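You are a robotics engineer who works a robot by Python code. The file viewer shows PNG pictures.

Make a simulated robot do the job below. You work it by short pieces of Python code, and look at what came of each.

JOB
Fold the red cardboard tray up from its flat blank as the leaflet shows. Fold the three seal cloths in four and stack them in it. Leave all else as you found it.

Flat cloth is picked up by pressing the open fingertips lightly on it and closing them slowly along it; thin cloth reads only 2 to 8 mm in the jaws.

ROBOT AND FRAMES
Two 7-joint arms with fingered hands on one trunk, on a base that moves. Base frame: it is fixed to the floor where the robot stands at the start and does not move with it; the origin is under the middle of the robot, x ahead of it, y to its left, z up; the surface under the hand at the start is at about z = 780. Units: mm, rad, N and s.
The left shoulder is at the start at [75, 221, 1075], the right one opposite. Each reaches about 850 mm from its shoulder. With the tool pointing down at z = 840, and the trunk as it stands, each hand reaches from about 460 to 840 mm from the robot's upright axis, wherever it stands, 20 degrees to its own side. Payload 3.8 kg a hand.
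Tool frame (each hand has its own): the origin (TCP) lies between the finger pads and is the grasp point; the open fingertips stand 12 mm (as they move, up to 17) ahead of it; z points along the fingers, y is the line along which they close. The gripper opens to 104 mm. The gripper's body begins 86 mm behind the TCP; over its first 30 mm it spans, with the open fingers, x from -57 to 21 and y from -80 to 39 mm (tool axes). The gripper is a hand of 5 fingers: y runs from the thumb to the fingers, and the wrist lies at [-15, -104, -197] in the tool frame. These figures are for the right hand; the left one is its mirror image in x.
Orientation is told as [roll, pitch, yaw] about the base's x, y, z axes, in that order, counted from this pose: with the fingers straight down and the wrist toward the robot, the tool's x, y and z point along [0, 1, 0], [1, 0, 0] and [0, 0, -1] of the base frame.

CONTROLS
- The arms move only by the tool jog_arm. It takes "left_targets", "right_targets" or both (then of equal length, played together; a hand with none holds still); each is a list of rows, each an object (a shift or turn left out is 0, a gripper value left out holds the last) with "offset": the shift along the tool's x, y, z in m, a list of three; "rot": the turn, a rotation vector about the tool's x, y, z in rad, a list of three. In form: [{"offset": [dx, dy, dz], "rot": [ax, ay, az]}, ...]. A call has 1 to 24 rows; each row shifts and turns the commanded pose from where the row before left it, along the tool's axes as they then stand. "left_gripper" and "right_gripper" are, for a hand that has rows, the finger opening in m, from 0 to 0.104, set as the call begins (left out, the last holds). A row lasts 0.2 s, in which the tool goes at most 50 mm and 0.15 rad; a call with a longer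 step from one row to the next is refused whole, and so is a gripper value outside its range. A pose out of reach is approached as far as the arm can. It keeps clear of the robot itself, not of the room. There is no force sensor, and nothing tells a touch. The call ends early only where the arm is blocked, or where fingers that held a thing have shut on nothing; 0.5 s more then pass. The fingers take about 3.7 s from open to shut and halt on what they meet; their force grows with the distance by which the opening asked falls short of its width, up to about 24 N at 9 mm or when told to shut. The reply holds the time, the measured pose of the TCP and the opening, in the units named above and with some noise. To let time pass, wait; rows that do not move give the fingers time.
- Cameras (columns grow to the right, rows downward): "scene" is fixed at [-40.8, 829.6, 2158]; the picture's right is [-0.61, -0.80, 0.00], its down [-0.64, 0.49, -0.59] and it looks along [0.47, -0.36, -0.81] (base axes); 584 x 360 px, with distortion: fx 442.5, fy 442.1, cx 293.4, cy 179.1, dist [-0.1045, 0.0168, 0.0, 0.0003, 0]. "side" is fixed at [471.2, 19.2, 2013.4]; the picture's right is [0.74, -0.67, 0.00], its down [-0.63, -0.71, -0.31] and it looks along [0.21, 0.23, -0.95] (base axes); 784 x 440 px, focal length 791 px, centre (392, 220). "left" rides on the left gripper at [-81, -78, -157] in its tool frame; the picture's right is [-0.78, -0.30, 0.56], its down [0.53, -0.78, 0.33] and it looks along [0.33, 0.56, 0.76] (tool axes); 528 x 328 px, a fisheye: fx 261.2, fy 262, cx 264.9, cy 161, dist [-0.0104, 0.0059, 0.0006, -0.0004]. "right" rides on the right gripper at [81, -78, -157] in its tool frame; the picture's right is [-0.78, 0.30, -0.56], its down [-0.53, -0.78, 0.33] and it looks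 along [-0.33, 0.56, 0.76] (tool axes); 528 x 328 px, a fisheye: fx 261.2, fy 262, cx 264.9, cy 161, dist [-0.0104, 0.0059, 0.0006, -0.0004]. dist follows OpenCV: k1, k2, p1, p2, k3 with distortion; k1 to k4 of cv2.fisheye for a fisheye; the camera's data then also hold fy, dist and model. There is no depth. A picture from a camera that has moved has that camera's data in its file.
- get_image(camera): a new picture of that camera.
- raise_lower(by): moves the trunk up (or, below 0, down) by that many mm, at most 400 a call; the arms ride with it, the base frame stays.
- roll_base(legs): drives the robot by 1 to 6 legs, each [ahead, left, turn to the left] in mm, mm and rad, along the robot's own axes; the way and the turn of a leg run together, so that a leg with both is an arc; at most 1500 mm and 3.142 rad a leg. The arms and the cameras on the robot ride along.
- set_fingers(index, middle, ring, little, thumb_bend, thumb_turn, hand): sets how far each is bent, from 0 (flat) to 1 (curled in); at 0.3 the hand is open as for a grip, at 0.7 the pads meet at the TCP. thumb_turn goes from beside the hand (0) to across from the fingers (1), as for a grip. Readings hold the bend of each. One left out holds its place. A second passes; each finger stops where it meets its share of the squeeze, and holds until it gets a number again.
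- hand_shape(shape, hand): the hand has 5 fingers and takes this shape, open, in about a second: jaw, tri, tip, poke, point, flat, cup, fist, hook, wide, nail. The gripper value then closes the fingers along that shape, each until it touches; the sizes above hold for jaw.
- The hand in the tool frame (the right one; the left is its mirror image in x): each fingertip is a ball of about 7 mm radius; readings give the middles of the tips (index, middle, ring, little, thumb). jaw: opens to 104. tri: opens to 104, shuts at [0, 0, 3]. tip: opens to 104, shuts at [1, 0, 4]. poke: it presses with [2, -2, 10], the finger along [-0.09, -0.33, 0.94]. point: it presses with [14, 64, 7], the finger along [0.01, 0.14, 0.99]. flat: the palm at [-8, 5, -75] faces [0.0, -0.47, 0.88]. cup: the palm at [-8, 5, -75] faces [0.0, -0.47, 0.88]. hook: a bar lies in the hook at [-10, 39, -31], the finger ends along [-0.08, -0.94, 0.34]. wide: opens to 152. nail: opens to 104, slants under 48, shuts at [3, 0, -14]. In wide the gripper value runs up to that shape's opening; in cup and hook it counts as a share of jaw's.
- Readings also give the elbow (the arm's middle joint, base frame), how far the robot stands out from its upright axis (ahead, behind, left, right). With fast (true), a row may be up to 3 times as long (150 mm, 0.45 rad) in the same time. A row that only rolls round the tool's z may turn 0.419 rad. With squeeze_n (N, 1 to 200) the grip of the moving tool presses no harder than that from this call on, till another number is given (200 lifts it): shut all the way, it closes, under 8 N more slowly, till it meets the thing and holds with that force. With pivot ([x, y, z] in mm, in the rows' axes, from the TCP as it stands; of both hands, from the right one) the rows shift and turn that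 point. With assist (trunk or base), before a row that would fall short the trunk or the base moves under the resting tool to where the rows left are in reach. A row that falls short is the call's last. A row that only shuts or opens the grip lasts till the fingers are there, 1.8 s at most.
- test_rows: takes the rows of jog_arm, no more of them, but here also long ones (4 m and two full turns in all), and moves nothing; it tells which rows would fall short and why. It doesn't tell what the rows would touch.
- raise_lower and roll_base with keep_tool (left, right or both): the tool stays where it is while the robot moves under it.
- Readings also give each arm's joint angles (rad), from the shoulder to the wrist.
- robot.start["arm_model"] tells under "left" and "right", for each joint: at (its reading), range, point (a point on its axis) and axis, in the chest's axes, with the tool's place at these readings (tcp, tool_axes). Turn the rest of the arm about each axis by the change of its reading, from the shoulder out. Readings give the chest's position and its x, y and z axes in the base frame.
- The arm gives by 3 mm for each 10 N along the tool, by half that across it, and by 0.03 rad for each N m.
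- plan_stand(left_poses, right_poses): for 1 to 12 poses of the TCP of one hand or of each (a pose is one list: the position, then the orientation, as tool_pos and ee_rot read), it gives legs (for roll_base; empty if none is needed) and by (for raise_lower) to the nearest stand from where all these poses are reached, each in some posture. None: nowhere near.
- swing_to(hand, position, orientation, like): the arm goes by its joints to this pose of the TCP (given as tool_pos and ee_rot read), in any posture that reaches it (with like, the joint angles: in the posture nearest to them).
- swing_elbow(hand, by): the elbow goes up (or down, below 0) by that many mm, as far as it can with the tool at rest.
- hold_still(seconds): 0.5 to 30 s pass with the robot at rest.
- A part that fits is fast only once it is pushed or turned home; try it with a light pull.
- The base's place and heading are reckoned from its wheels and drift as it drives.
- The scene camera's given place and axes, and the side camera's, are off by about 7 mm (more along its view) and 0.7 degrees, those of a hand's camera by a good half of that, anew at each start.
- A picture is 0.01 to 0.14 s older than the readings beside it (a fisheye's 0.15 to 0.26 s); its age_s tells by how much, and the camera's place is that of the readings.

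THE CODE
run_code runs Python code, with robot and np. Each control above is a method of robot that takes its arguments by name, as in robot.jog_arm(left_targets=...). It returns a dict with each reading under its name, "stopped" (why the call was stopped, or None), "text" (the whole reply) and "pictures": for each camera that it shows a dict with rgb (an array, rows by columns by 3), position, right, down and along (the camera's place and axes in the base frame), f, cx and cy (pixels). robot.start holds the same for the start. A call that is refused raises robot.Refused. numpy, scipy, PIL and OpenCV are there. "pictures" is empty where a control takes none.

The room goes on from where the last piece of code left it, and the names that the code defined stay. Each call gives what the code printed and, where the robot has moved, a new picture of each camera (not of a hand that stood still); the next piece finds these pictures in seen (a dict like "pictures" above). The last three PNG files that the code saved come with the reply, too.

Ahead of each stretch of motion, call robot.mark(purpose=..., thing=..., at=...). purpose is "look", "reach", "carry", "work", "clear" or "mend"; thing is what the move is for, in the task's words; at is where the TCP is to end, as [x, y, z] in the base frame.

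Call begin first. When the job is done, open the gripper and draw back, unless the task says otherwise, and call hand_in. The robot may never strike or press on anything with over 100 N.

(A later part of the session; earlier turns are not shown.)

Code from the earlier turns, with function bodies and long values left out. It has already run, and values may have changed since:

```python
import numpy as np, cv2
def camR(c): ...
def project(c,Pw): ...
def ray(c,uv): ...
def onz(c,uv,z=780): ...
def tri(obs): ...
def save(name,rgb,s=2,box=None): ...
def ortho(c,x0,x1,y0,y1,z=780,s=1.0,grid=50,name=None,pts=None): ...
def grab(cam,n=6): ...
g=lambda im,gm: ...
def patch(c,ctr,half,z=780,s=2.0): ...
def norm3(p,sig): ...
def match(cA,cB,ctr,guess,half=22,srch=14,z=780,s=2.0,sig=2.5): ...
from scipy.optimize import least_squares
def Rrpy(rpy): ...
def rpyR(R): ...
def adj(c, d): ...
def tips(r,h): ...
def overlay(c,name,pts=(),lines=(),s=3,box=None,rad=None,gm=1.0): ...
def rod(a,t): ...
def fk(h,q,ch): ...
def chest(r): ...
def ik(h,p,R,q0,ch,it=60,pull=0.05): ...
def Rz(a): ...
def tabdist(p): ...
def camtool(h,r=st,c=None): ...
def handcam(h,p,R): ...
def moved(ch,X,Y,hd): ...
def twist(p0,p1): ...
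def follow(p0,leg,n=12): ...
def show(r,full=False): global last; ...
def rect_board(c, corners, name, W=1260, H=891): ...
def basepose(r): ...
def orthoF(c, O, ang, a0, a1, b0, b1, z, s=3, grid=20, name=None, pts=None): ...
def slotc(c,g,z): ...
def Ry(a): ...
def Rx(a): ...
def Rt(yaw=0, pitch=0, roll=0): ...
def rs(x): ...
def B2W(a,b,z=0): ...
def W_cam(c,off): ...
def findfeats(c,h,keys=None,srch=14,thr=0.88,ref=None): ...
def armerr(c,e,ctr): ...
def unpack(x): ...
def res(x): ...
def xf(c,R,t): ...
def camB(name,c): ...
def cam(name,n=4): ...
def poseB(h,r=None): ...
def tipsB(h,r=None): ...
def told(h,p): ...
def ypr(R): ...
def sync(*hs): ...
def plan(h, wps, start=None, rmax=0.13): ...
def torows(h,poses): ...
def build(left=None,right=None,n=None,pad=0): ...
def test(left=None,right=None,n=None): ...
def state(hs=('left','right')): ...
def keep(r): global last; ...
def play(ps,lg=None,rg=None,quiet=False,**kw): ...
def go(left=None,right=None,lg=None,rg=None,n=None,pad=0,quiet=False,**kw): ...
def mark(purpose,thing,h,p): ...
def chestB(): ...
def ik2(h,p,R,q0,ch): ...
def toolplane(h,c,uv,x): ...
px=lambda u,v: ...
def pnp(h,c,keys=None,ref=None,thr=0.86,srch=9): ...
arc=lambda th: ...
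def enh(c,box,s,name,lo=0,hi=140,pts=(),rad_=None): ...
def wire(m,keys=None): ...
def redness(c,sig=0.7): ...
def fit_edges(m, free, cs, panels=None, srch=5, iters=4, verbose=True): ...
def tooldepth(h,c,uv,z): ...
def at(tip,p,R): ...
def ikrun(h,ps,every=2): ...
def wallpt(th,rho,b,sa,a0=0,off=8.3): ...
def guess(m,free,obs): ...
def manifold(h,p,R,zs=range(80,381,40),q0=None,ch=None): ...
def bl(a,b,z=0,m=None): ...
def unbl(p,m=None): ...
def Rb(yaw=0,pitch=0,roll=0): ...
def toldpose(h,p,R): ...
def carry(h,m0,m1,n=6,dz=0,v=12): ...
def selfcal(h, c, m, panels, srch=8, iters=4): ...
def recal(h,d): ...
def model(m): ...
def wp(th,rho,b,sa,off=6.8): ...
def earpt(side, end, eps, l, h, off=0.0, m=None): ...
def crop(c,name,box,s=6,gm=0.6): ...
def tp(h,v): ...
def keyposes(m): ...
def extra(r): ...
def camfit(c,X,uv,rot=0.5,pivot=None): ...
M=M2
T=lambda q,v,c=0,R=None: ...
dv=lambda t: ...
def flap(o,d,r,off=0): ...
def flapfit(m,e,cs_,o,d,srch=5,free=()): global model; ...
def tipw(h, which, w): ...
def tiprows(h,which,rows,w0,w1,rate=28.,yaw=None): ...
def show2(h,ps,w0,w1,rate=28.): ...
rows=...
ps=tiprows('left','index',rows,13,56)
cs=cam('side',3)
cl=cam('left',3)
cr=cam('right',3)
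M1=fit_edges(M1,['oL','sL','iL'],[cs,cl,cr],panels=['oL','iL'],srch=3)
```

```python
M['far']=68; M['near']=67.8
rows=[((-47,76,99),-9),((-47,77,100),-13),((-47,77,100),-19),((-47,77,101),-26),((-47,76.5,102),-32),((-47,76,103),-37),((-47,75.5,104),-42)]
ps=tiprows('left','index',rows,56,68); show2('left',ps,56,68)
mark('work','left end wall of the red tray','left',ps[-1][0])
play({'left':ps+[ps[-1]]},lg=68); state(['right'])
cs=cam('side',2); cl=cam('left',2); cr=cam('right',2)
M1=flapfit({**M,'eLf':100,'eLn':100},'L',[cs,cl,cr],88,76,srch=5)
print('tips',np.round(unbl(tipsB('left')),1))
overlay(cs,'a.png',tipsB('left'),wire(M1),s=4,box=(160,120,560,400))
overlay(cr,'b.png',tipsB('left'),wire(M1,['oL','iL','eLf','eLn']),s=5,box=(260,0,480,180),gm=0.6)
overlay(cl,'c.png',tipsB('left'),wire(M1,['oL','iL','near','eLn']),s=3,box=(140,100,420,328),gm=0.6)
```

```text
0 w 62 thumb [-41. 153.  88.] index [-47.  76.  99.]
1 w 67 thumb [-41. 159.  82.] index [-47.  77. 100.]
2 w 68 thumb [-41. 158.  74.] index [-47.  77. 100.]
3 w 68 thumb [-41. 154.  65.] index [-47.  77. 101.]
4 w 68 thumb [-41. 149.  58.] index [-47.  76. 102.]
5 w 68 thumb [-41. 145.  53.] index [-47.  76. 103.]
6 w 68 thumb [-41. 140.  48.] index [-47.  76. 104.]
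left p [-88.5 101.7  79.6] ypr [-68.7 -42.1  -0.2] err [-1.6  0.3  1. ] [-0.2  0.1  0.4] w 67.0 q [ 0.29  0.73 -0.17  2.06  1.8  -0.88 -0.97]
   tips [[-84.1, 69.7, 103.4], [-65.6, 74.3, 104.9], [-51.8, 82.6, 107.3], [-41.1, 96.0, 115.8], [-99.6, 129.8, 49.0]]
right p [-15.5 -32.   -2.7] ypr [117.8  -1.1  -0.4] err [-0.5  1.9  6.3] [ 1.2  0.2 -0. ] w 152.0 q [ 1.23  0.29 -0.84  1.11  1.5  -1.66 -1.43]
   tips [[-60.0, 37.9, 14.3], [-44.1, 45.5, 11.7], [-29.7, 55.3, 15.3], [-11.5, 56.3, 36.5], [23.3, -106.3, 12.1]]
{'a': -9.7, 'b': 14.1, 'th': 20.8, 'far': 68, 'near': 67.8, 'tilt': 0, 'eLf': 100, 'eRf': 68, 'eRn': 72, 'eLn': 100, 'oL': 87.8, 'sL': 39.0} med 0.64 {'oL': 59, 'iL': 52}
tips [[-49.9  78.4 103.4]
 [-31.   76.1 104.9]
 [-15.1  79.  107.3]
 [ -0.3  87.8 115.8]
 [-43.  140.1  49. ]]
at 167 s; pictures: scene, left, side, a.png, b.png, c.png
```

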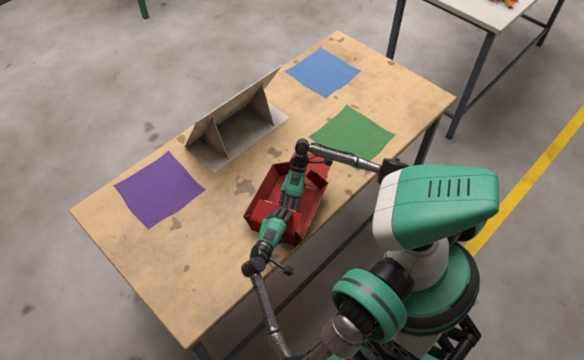

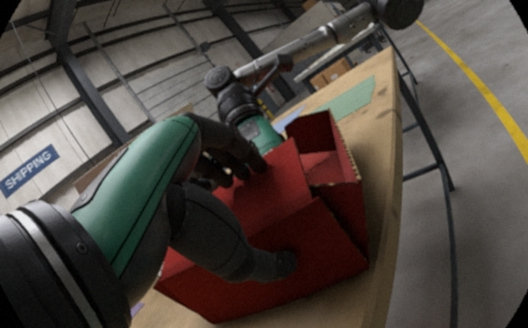

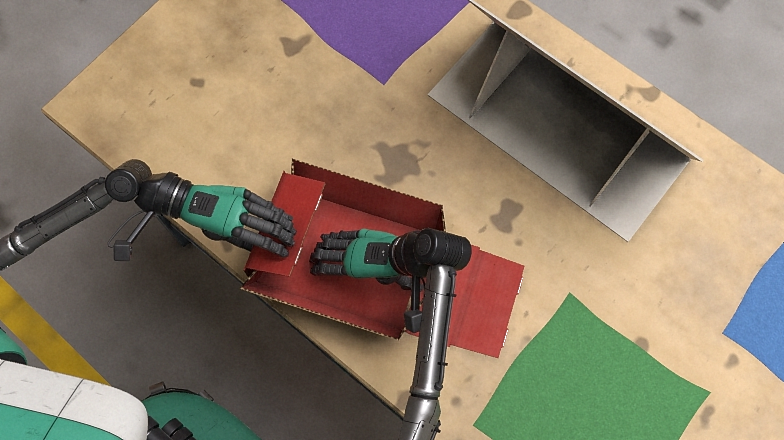

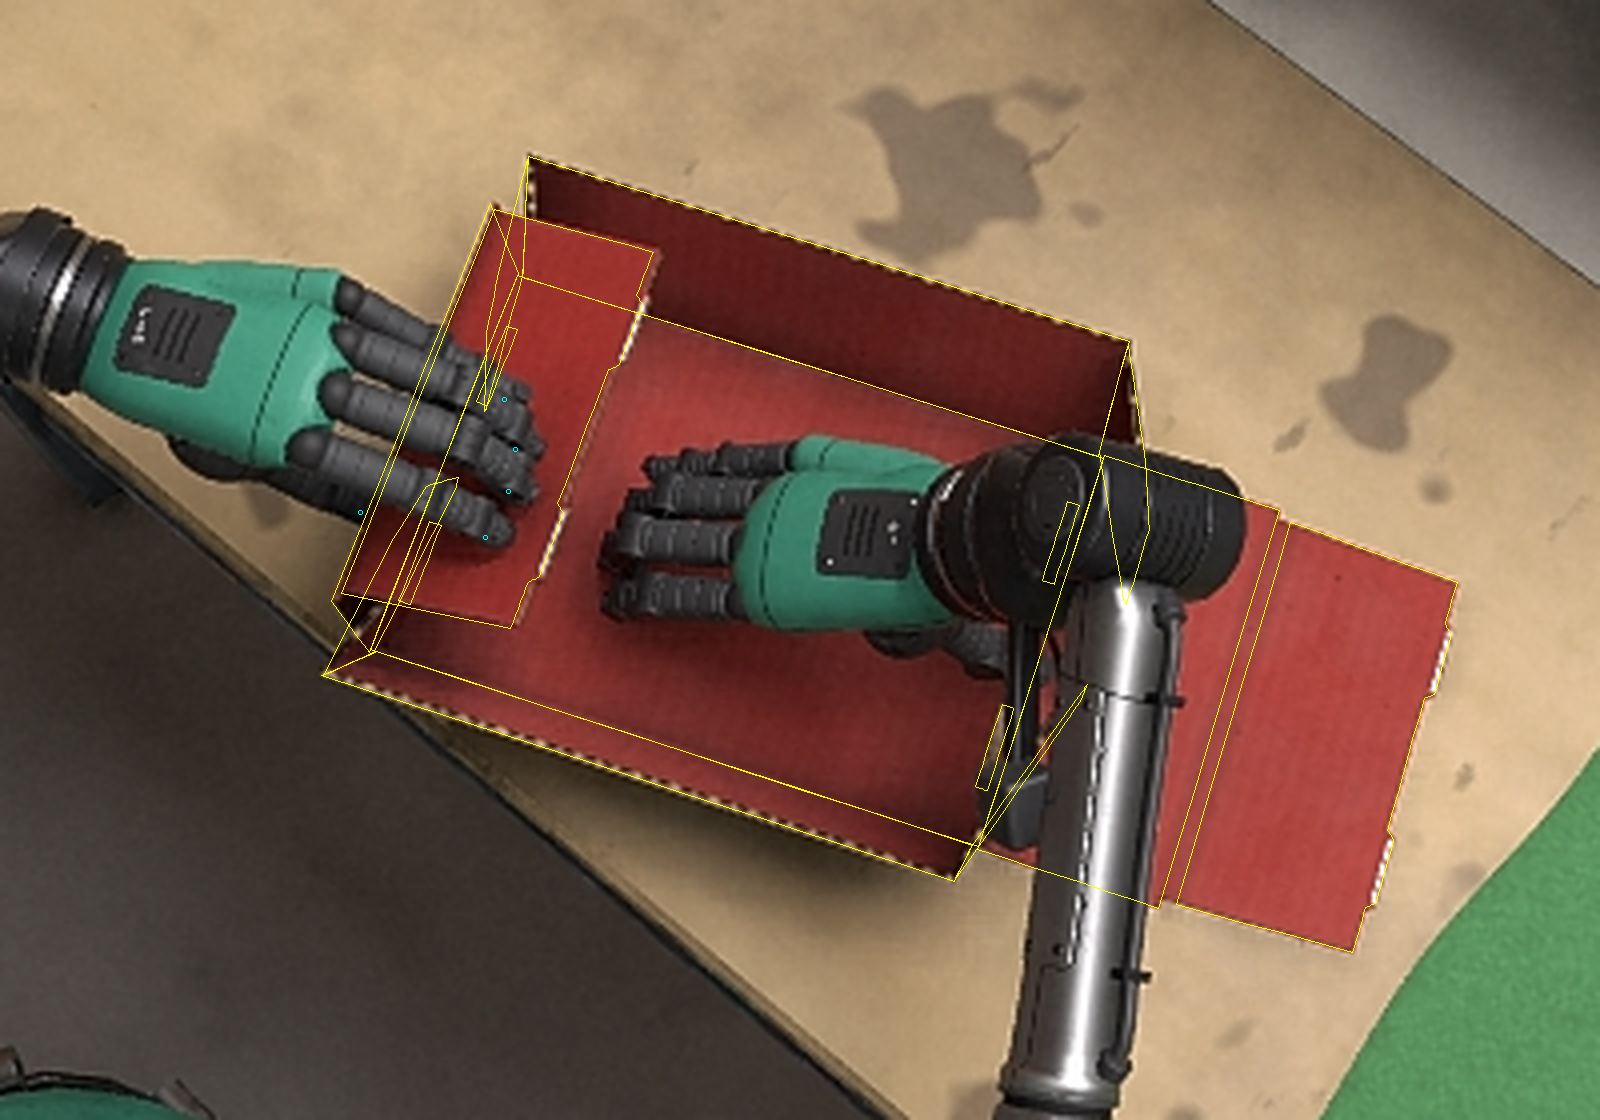

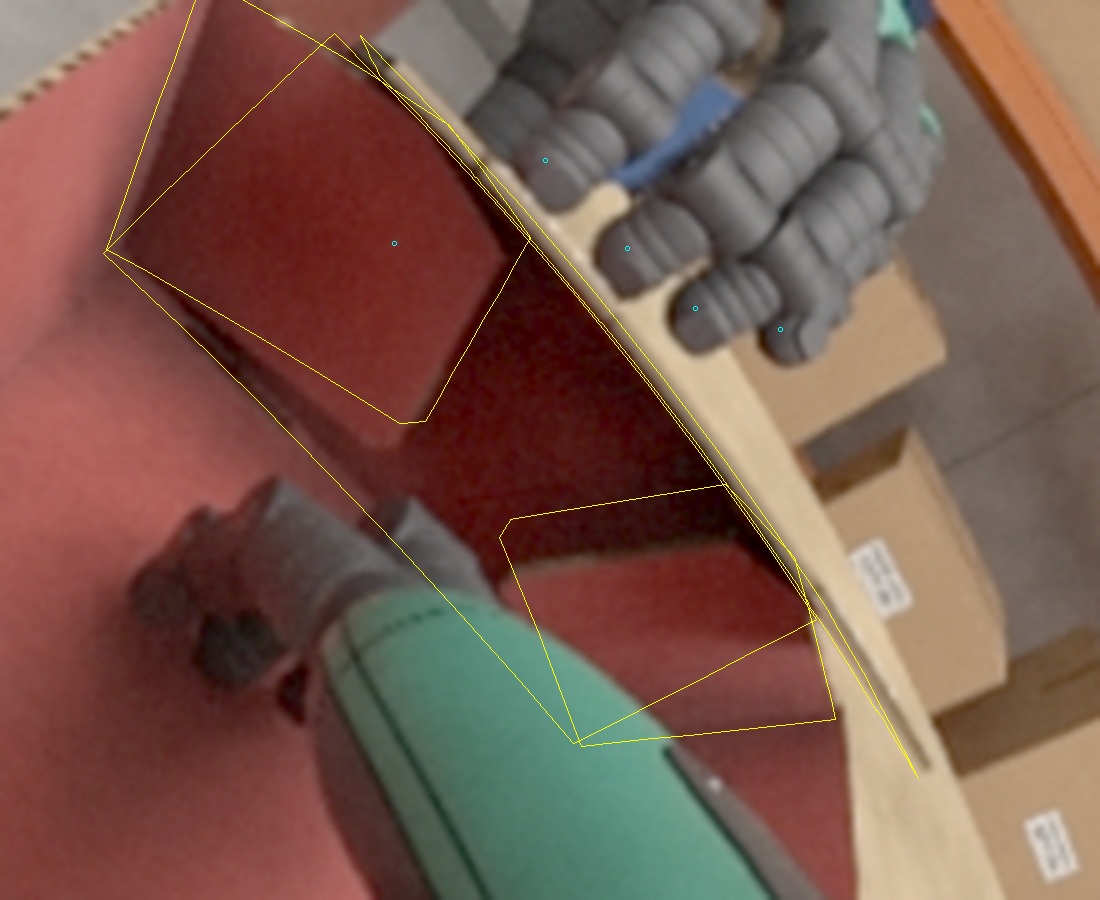

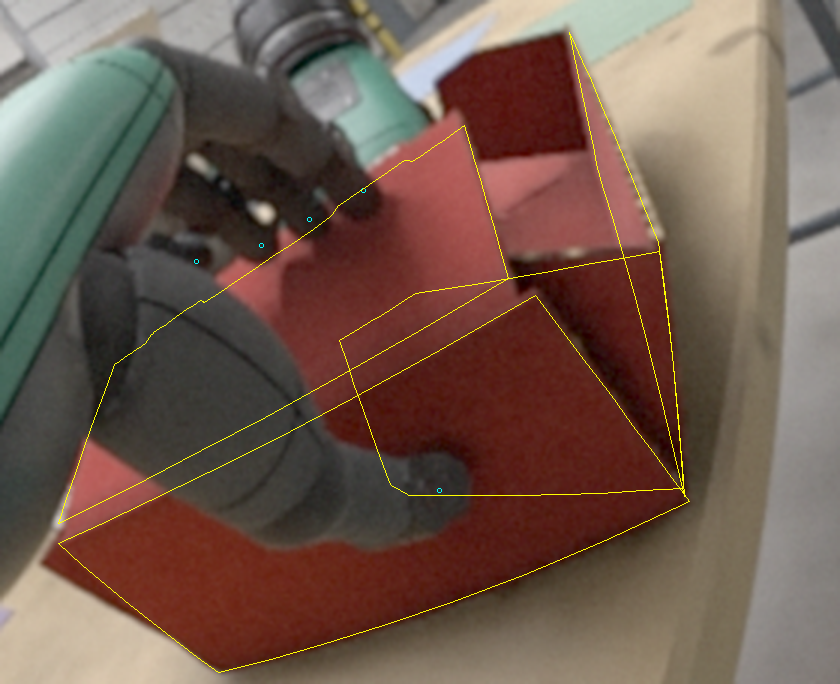

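```python
pf=earpt('far','R',68,68,61); pn=earpt('near','R',74,68,61); print(np.round(pf),np.round(pn))
def earpose(pf,pn,w,dz):
    # right hand: index over the far ear's point, thumb over the near ear's
    d=pf-pn; ti=tipw('right','index',w); tt=tipw('right','thumb',w); yaw=np.degrees(np.arctan2(d[1],d[0])-np.arctan2(ti[0],ti[1]-tt[1]))
    R=Rb(yaw,0); return at((ti+tt)/2,bl(*((pf+pn)/2+[0,0,7+dz])),R),R
ph,R=earpose(pf,pn,78,22); print(np.round(unbl(ph)),np.round(ypr(R)))
W=[(bl(-21,-47,14),None,12,5),(bl(-18,-62,70),Rb(94,0),24,15),(bl(-12,-85,118),Rb(82,0),30,20),(ph+[0,0,6],R,30,5),(ph,R,10)]
ps=build(right=W); print(len(ps['right']))
mark('reach','right ears of the red tray, to draw the long walls upright','right',ph)
play(ps,rg=78); state(['left'])
cs=cam('side',3); cl=cam('left',2); cr=cam('right',3)
M1=flapfit({**M,'eLf':105,'eLn':102},'L',[cs,cl],88,78,srch=5)
overlay(cs,'a.png',tipsB('right'),wire(M1),s=4,box=(160,120,560,400))
overlay(cr,'b.png',tipsB('right'),wire(M1),s=2,gm=0.7)
overlay(cl,'c.png',tipsB('right'),wire(M1),s=3,box=(140,60,420,328),gm=0.6)
```

```text
[  49. -151.   82.] [ -47. -144.   83.]
[   1. -151.  114.] [13.  0.  0.]
19
right p [  44.1 -125.5  114.6] ypr [13.3 -0.1 -0. ] err [-0.6  0.8  0.8] [ 0.  -0.1 -0.1] w 76.2 q [ 1.19  0.62 -0.74  1.76  0.79 -1.49  0.51]
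   tips [[87.9, -109.2, 110.8], [92.0, -125.3, 110.8], [96.4, -141.7, 115.1], [97.0, -155.7, 127.3], [-1.7, -136.8, 112.0]]
left p [-87.3 102.2  79.2] ypr [-68.6 -42.2  -0.3] err [-0.4  0.8  0.6] [-0.3  0.1  0.4] w 69.4 q [ 0.29  0.73 -0.16  2.06  1.8  -0.88 -0.98]
   tips [[-81.1, 70.0, 104.6], [-64.9, 75.1, 103.7], [-51.6, 83.6, 106.6], [-40.1, 95.9, 116.6], [-97.5, 128.6, 47.7]]
{'a': -9.7, 'b': 14.1, 'th': 20.8, 'far': 68, 'near': 67.8, 'tilt': 0, 'eLf': 105, 'eRf': 68, 'eRn': 72, 'eLn': 102, 'oL': 93.0, 'sL': 33.3} med 0.77 {'oL': 26, 'iL': 24}
at 171 s; pictures: scene, right, side, a.png, b.png, c.png
```

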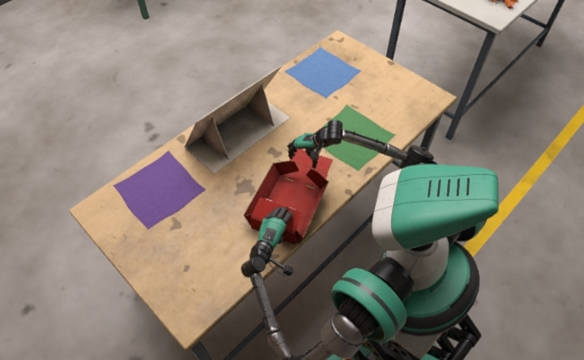

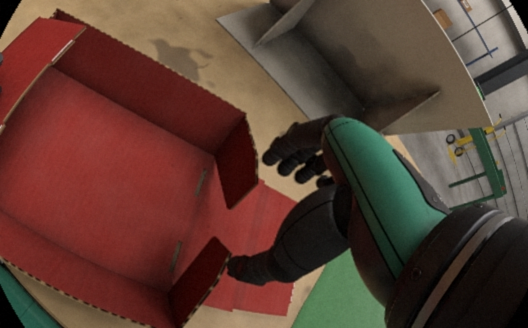

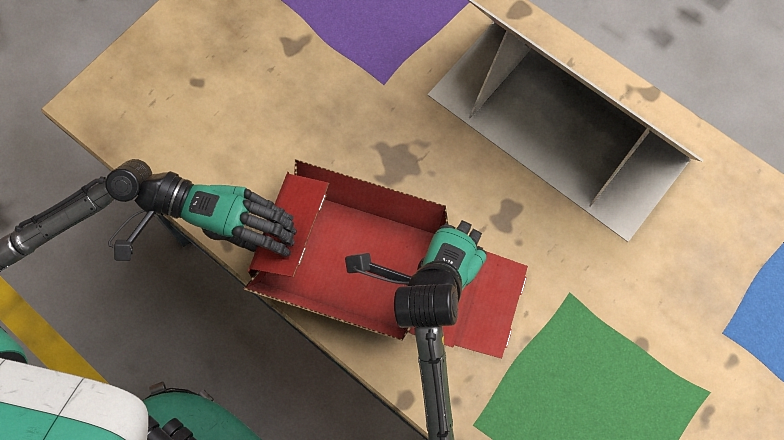

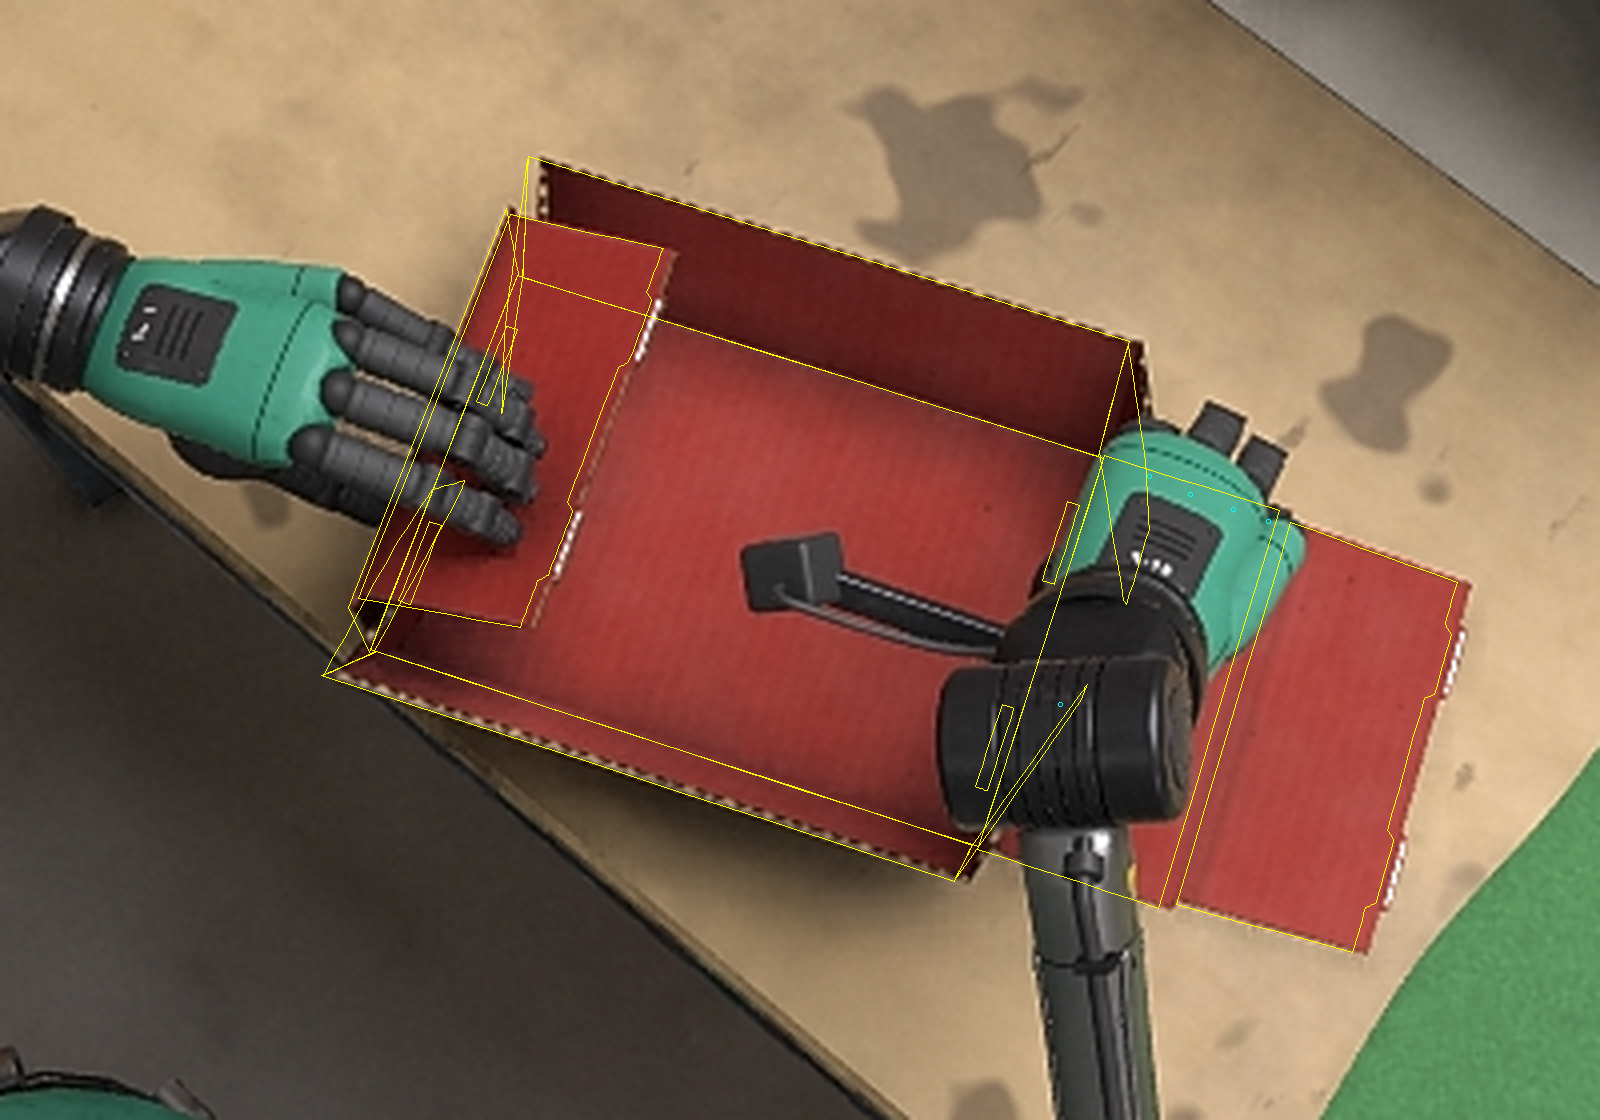

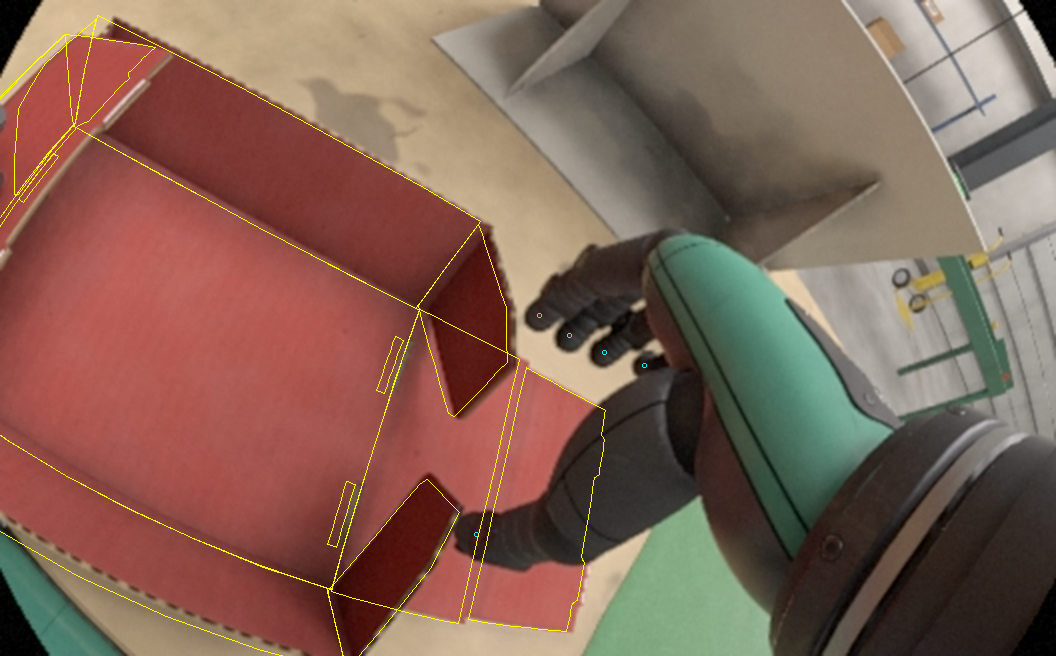

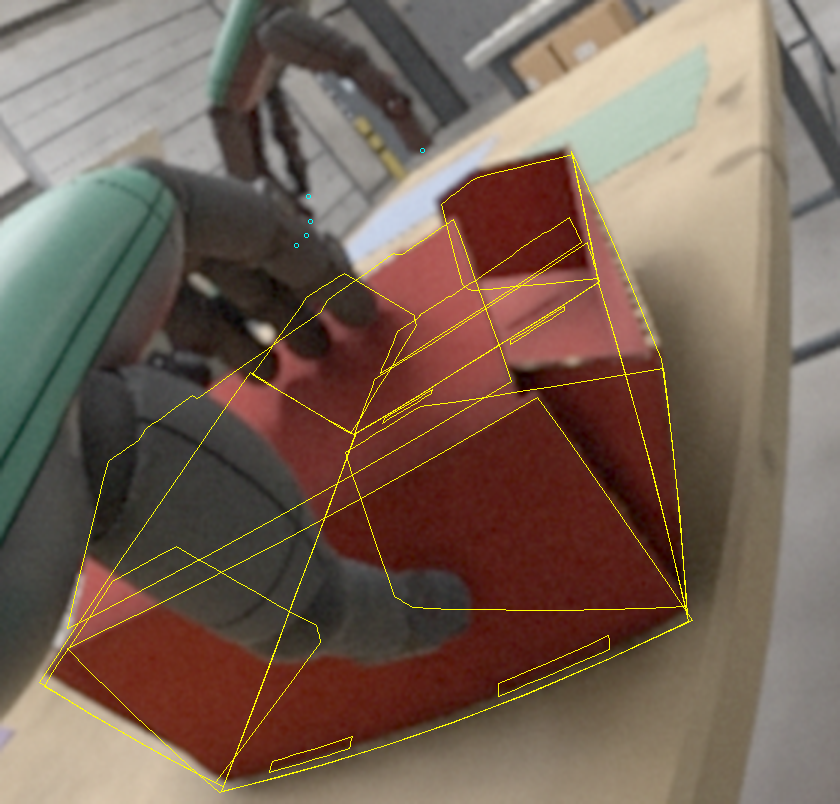

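```python
M=fit_edges({**M,'oL':88,'sL':39,'iL':39,'eLf':105,'eLn':102,'b':M['b']-4,'a':M['a']+2},['a','b','th'],[cs],panels=['oR','iR'],srch=5)
M=fit_edges(M,['a','b','th','far','near'],[cs],panels=['far','near','oR','iR'],srch=3)
M=flapfit(M,'L',[cs],88,78,srch=4)
d=selfcal('right',cr,M,['oR','iR','far','near'],srch=4)
overlay(cr,'b.png',tipsB('right'),wire(M,['eRf','eRn','oR','iR','slotR1','slotR-1','far','near']),s=6,box=(150,100,330,328),gm=0.6)
overlay(cs,'a.png',tipsB('right'),wire(M),s=4,box=(160,120,560,400))
```

```text
{'a': -6.0, 'b': 10.4, 'th': 20.6, 'far': 68, 'near': 67.8, 'tilt': 0, 'eLf': 105, 'eRf': 68, 'eRn': 72, 'eLn': 102, 'oL': 88, 'sL': 39, 'iL': 39} med 0.32 {'oR': 4, 'iR': 60}
{'a': -6.5, 'b': 10.3, 'th': 20.7, 'far': 70.2, 'near': 69.2, 'tilt': 0, 'eLf': 105, 'eRf': 68, 'eRn': 72, 'eLn': 102, 'oL': 88, 'sL': 39, 'iL': 39} med 0.25 {'far': 54, 'near': 17, 'oR': 3, 'iR': 54}
{'a': -6.5, 'b': 10.3, 'th': 20.7, 'far': 70.2, 'near': 69.2, 'tilt': 0, 'eLf': 105, 'eRf': 68, 'eRn': 72, 'eLn': 102, 'oL': 90.2, 'sL': 16.3, 'iL': 39} med 0.12 {'oL': 15, 'iL': 17}
right true minus told [ 0.2 -1.7  0. ] turn 0.6
at 171 s; pictures: b.png, a.png
```

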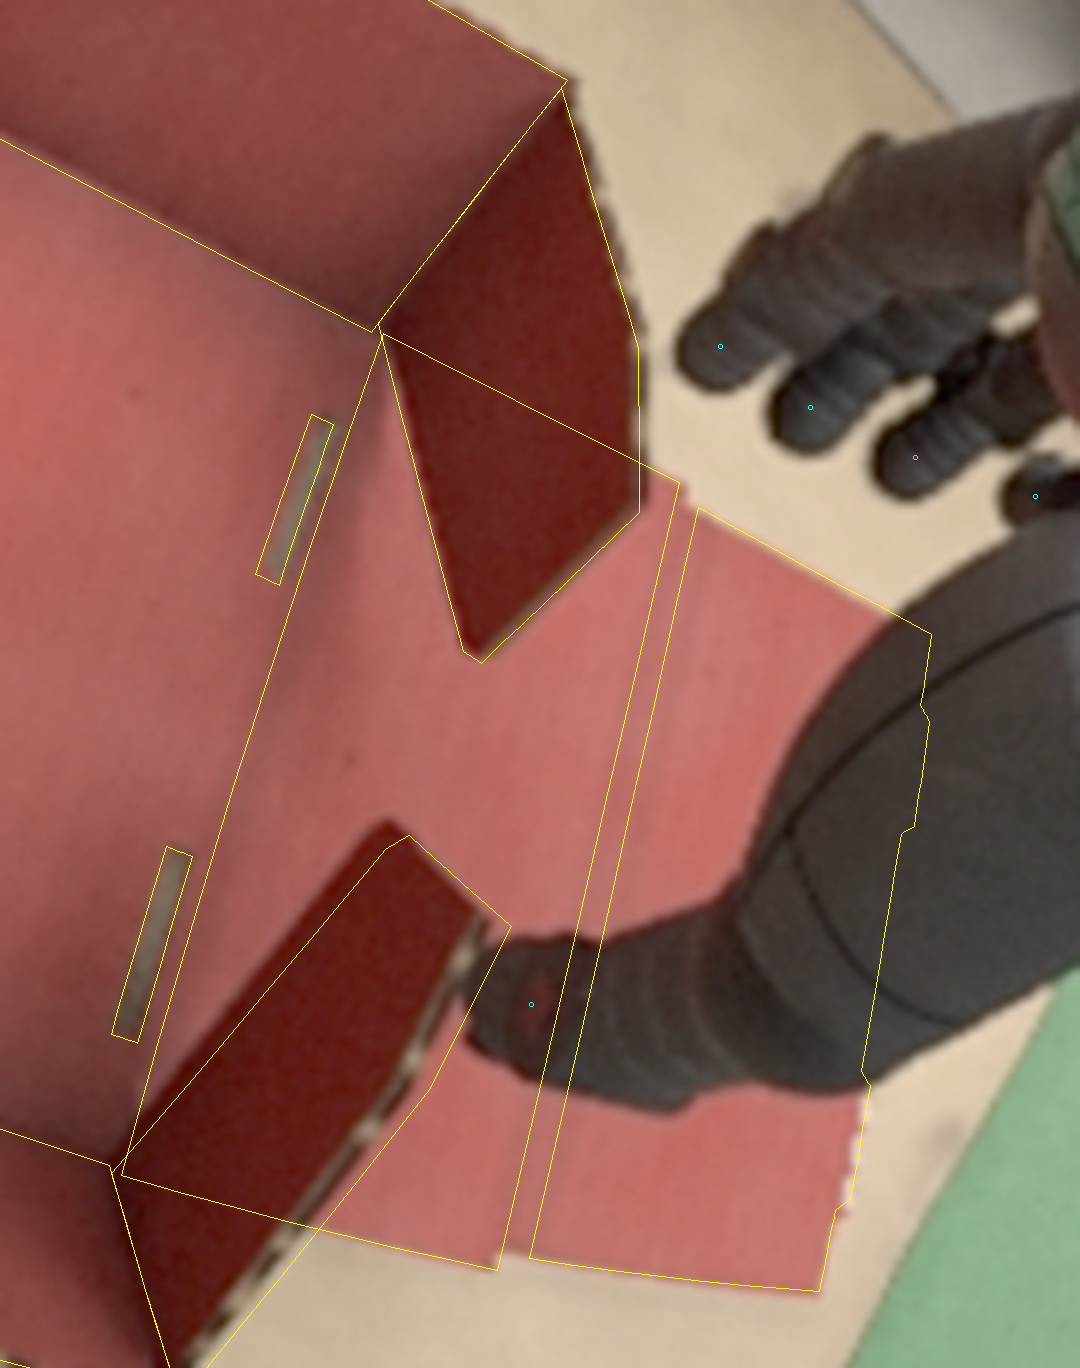

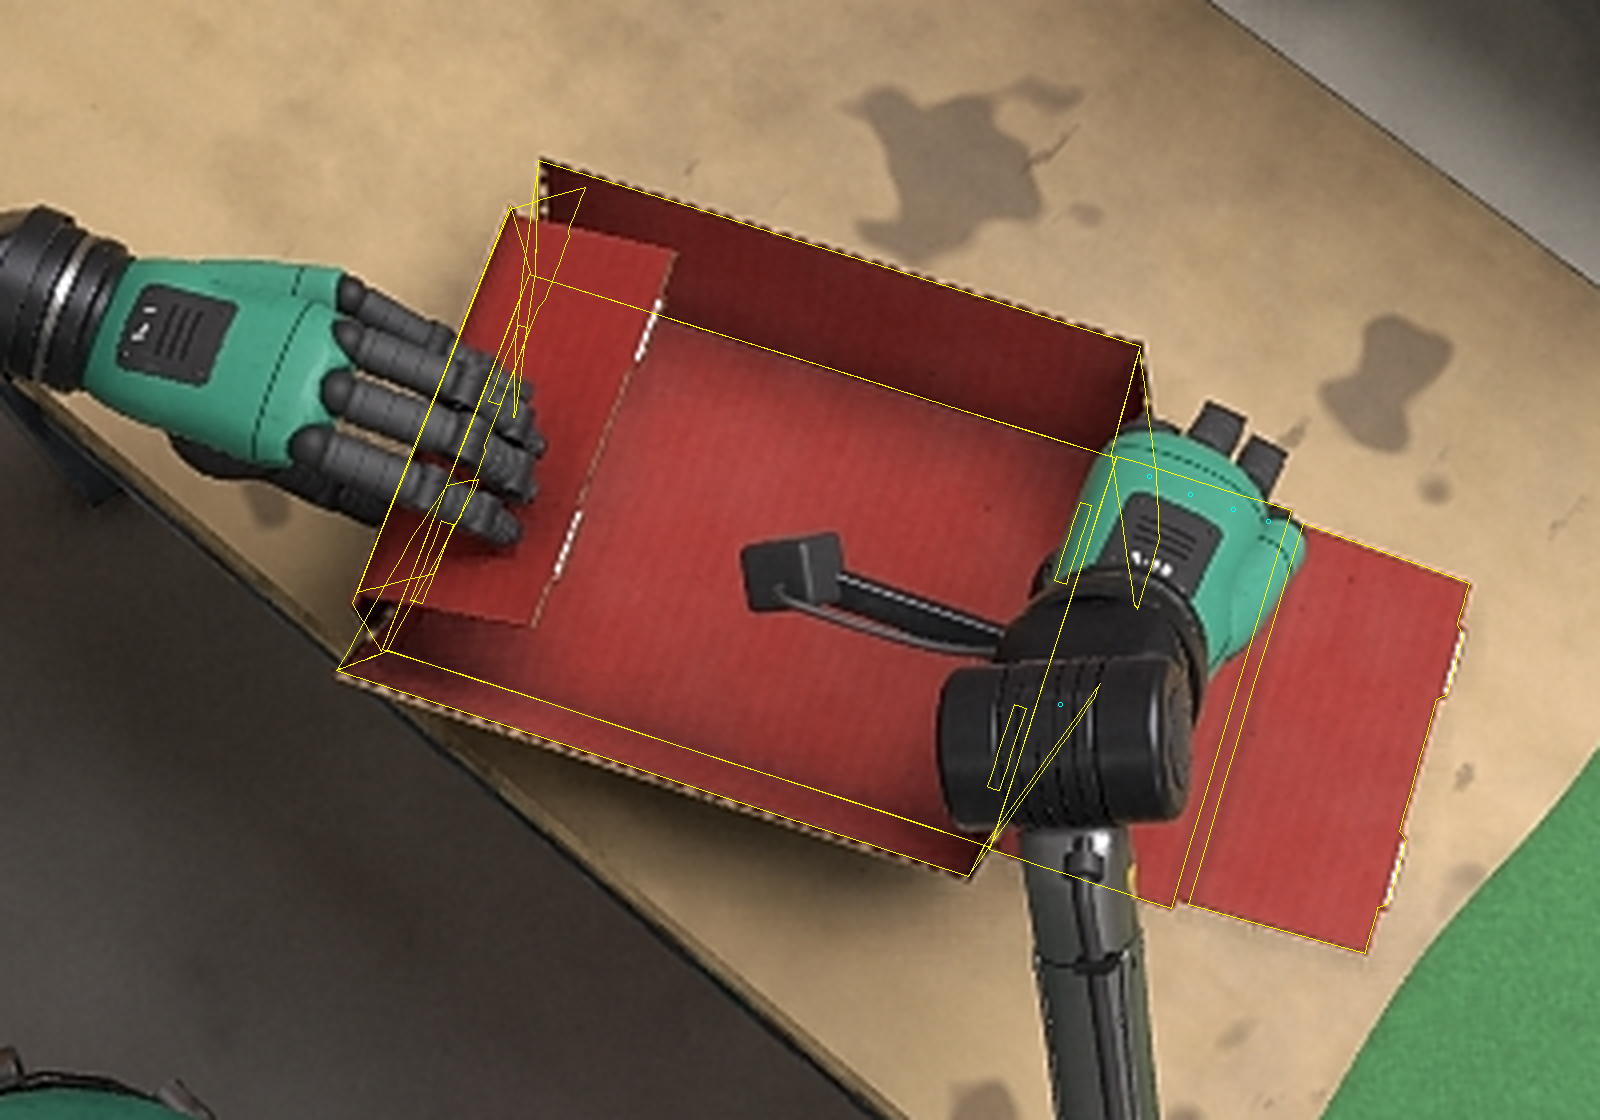

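```python
M.update(oL=90,sL=37,iL=37)
U=lambda u:np.array(u)/6+[150,100]-0.5
obs=[('eRf',3,U((644,507))),('eRf',4,U((643,345))),('eRf',2,U((480,660))),('eRf',5,U((570,85))),('eRn',3,U((478,912))),('eRn',4,U((398,1078))),('eRn',2,U((388,822))),('eRn',5,U((182,1375)))]
def f(x):
    md=model({**M,'eRf':x[0],'eRn':x[1],'far':x[2],'near':x[3]}); return np.r_[np.concatenate([project(cr,[md[k][i]])[0]-u for k,i,u in obs]),(x[2]-70)*0.3,(x[3]-69)*0.3]
s=least_squares(f,[68,76,70,69]); print(np.round(s.x,1),np.round(s.fun,1))
M.update(eRf=s.x[0],eRn=s.x[1],far=s.x[2],near=s.x[3])
print(np.round(unbl(tipsB('right')),1),last['right_fingertips'])
pf=earpt('far','R',M['eRf'],66,62); pn=earpt('near','R',M['eRn'],66,62); print(np.round(pf,1),np.round(pn,1))
for th in(75,80,85,88):
    m={**M,'far':th,'near':th}; print(th,np.round(earpt('far','R',M['eRf'],66,62,m=m),1),np.round(earpt('near','R',M['eRn'],66,62,m=m),1))
```

```text
[68.1 75.9 69.5 69.5] [-0.2  0.  -0.4 -0.3  0.6  0.2 -1.3  0.2  0.9 -1.4  1.9 -1.  -0.5 -0.8
 -0.1  4.  -0.1  0.1]
[[  46.1 -145.1  110.8]
 [  44.2 -161.6  110.8]
 [  42.5 -178.5  115.1]
 [  38.1 -191.9  127.3]
 [ -47.4 -139.3  112. ]] [[5.8, 46.4, 3.9], [-10.8, 46.7, 3.9], [-27.8, 47.2, -0.4], [-41.6, 44.6, -12.6], [-0.5, -47.1, 2.5]]
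[  48.8 -150.1   81. ] [ -46.3 -141.6   82. ]
75 [  41.4 -150.1   77.2] [ -38.7 -141.6   78. ]
80 [  35.  -150.1   73.2] [ -32.2 -141.6   73.7]
85 [  28.9 -150.1   68.6] [ -26.1 -141.6   68.8]
88 [  25.5 -150.1   65.6] [ -22.7 -141.6   65.7]
at 171 s; pictures: none, as the robot has not moved
```

```python
def earpose(pf,pn,w,dz):
    d=pf-pn; ti=tipw('right','index',w); tt=tipw('right','thumb',w); yaw=np.degrees(np.arctan2(d[1],d[0])-np.arctan2(ti[0],ti[1]-tt[1]))
    R=Rb(yaw,0); return at((ti+tt)/2,bl(*((pf+pn)/2+[0,0,7.5+dz])),R),R
p1,R=earpose(pf,pn,76,1.5); p1=p1-[-0.6,0.8,0.6]
go(right=[(p1,R,8)],pad=1)
cr=cam('right',3); cl=cam('left',2)
print(np.round(unbl(tipsB('right')),1))
overlay(cr,'b.png',tipsB('right'),wire(M,['eRf','eRn']),s=6,box=(170,100,330,328),gm=0.6)
overlay(cl,'c.png',tipsB('right'),[],s=8,box=(200,60,350,160),gm=0.6)
```

```text
right p [  47.6 -128.5   95.5] ypr [12.2 -0.1 -0. ] err [-0.2  0.8  2.9] [ 0.  -0.1  0.1] w 75.1 q [ 1.16  0.63 -0.75  1.74  0.76 -1.45  0.52]
   tips [[91.7, -113.0, 91.7], [95.5, -129.2, 91.7], [99.6, -145.7, 96.0], [99.9, -159.7, 108.2], [2.7, -137.9, 92.7]]
[[  48.3 -150.    91.7]
 [  46.2 -166.5   91.7]
 [  44.1 -183.4   96. ]
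 [  39.5 -196.7  108.2]
 [ -43.8 -141.9   92.7]]
at 172 s; pictures: scene, right, side, b.png, c.png
```

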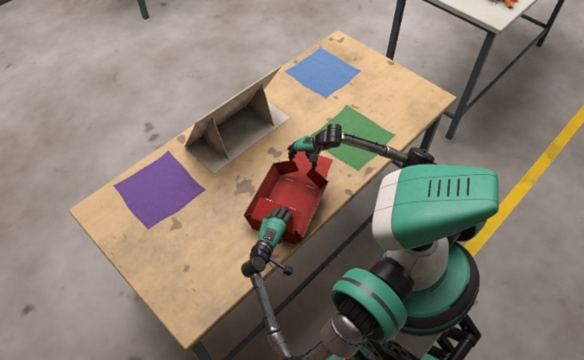

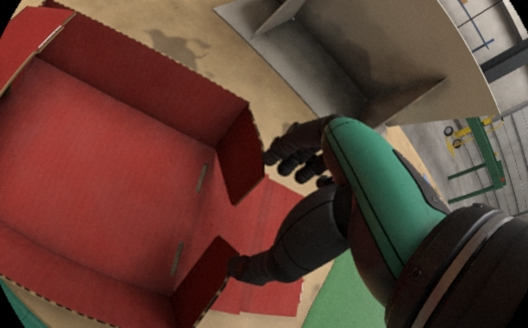

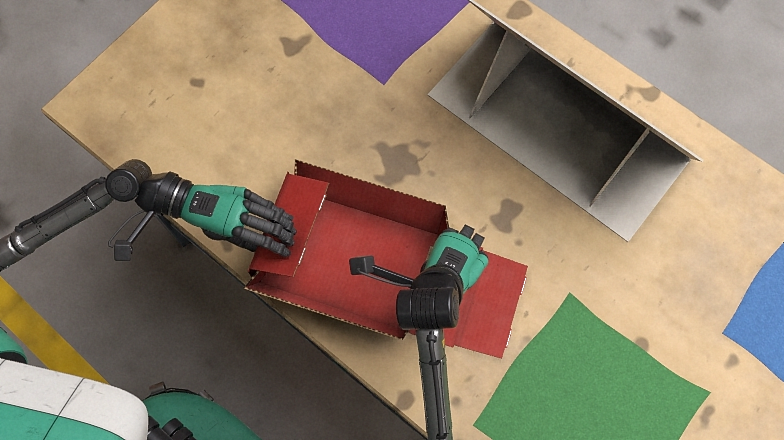

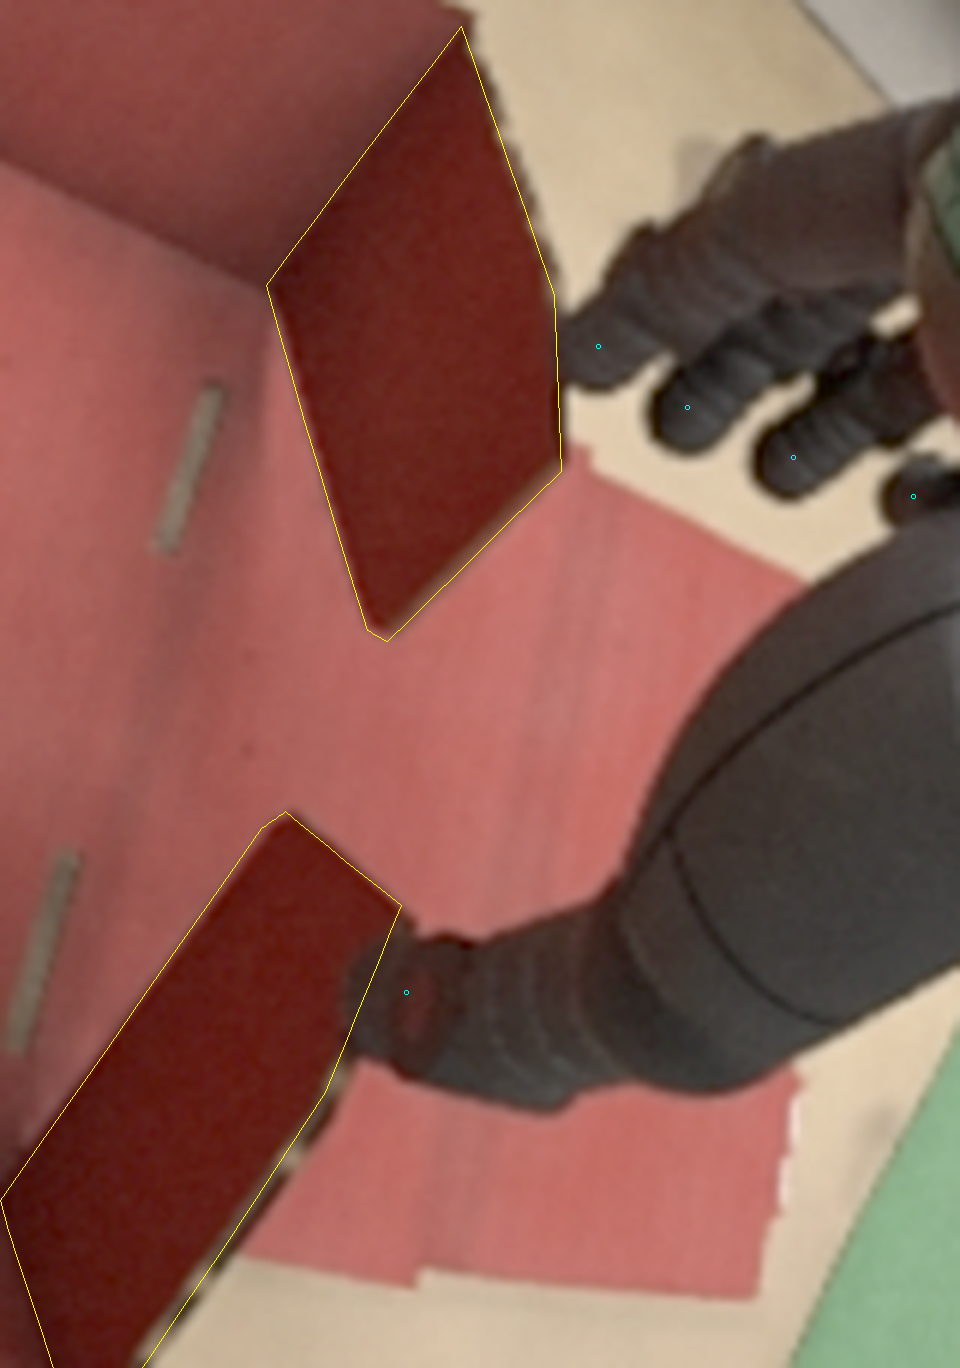

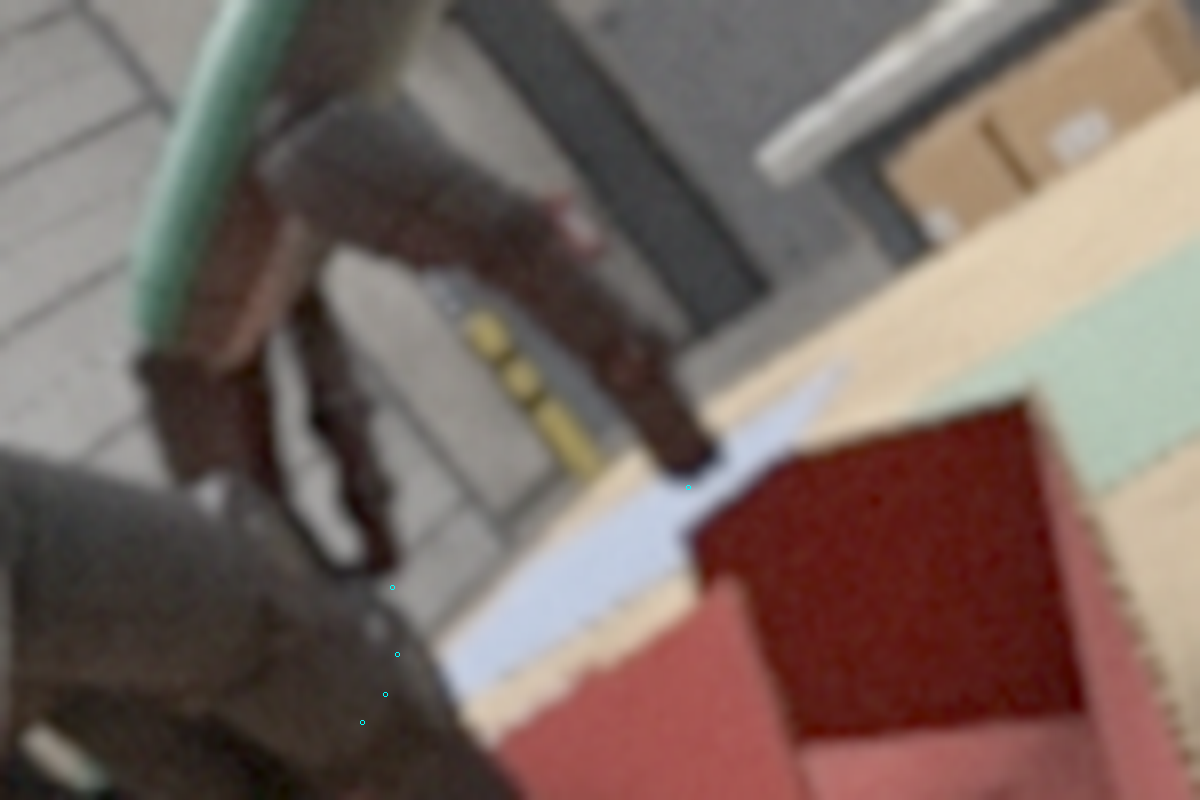

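```python
r=robot.get_image(camera='right'); print([k for k in r]); 
if 'right_tool_pos' in r: keep(r); state()
cr=cam('right',3); cl=cam('left',3)
overlay(cr,'b.png',tipsB('right'),wire(M,['eRf','eRn']),s=6,box=(170,100,330,328),gm=0.6)
overlay(cl,'c.png',tipsB('right'),[],s=8,box=(200,60,350,160),gm=0.6)
```

```text
['stopped', 'text', 'taken', 'pictures']
at 172 s; pictures: b.png, c.png
```

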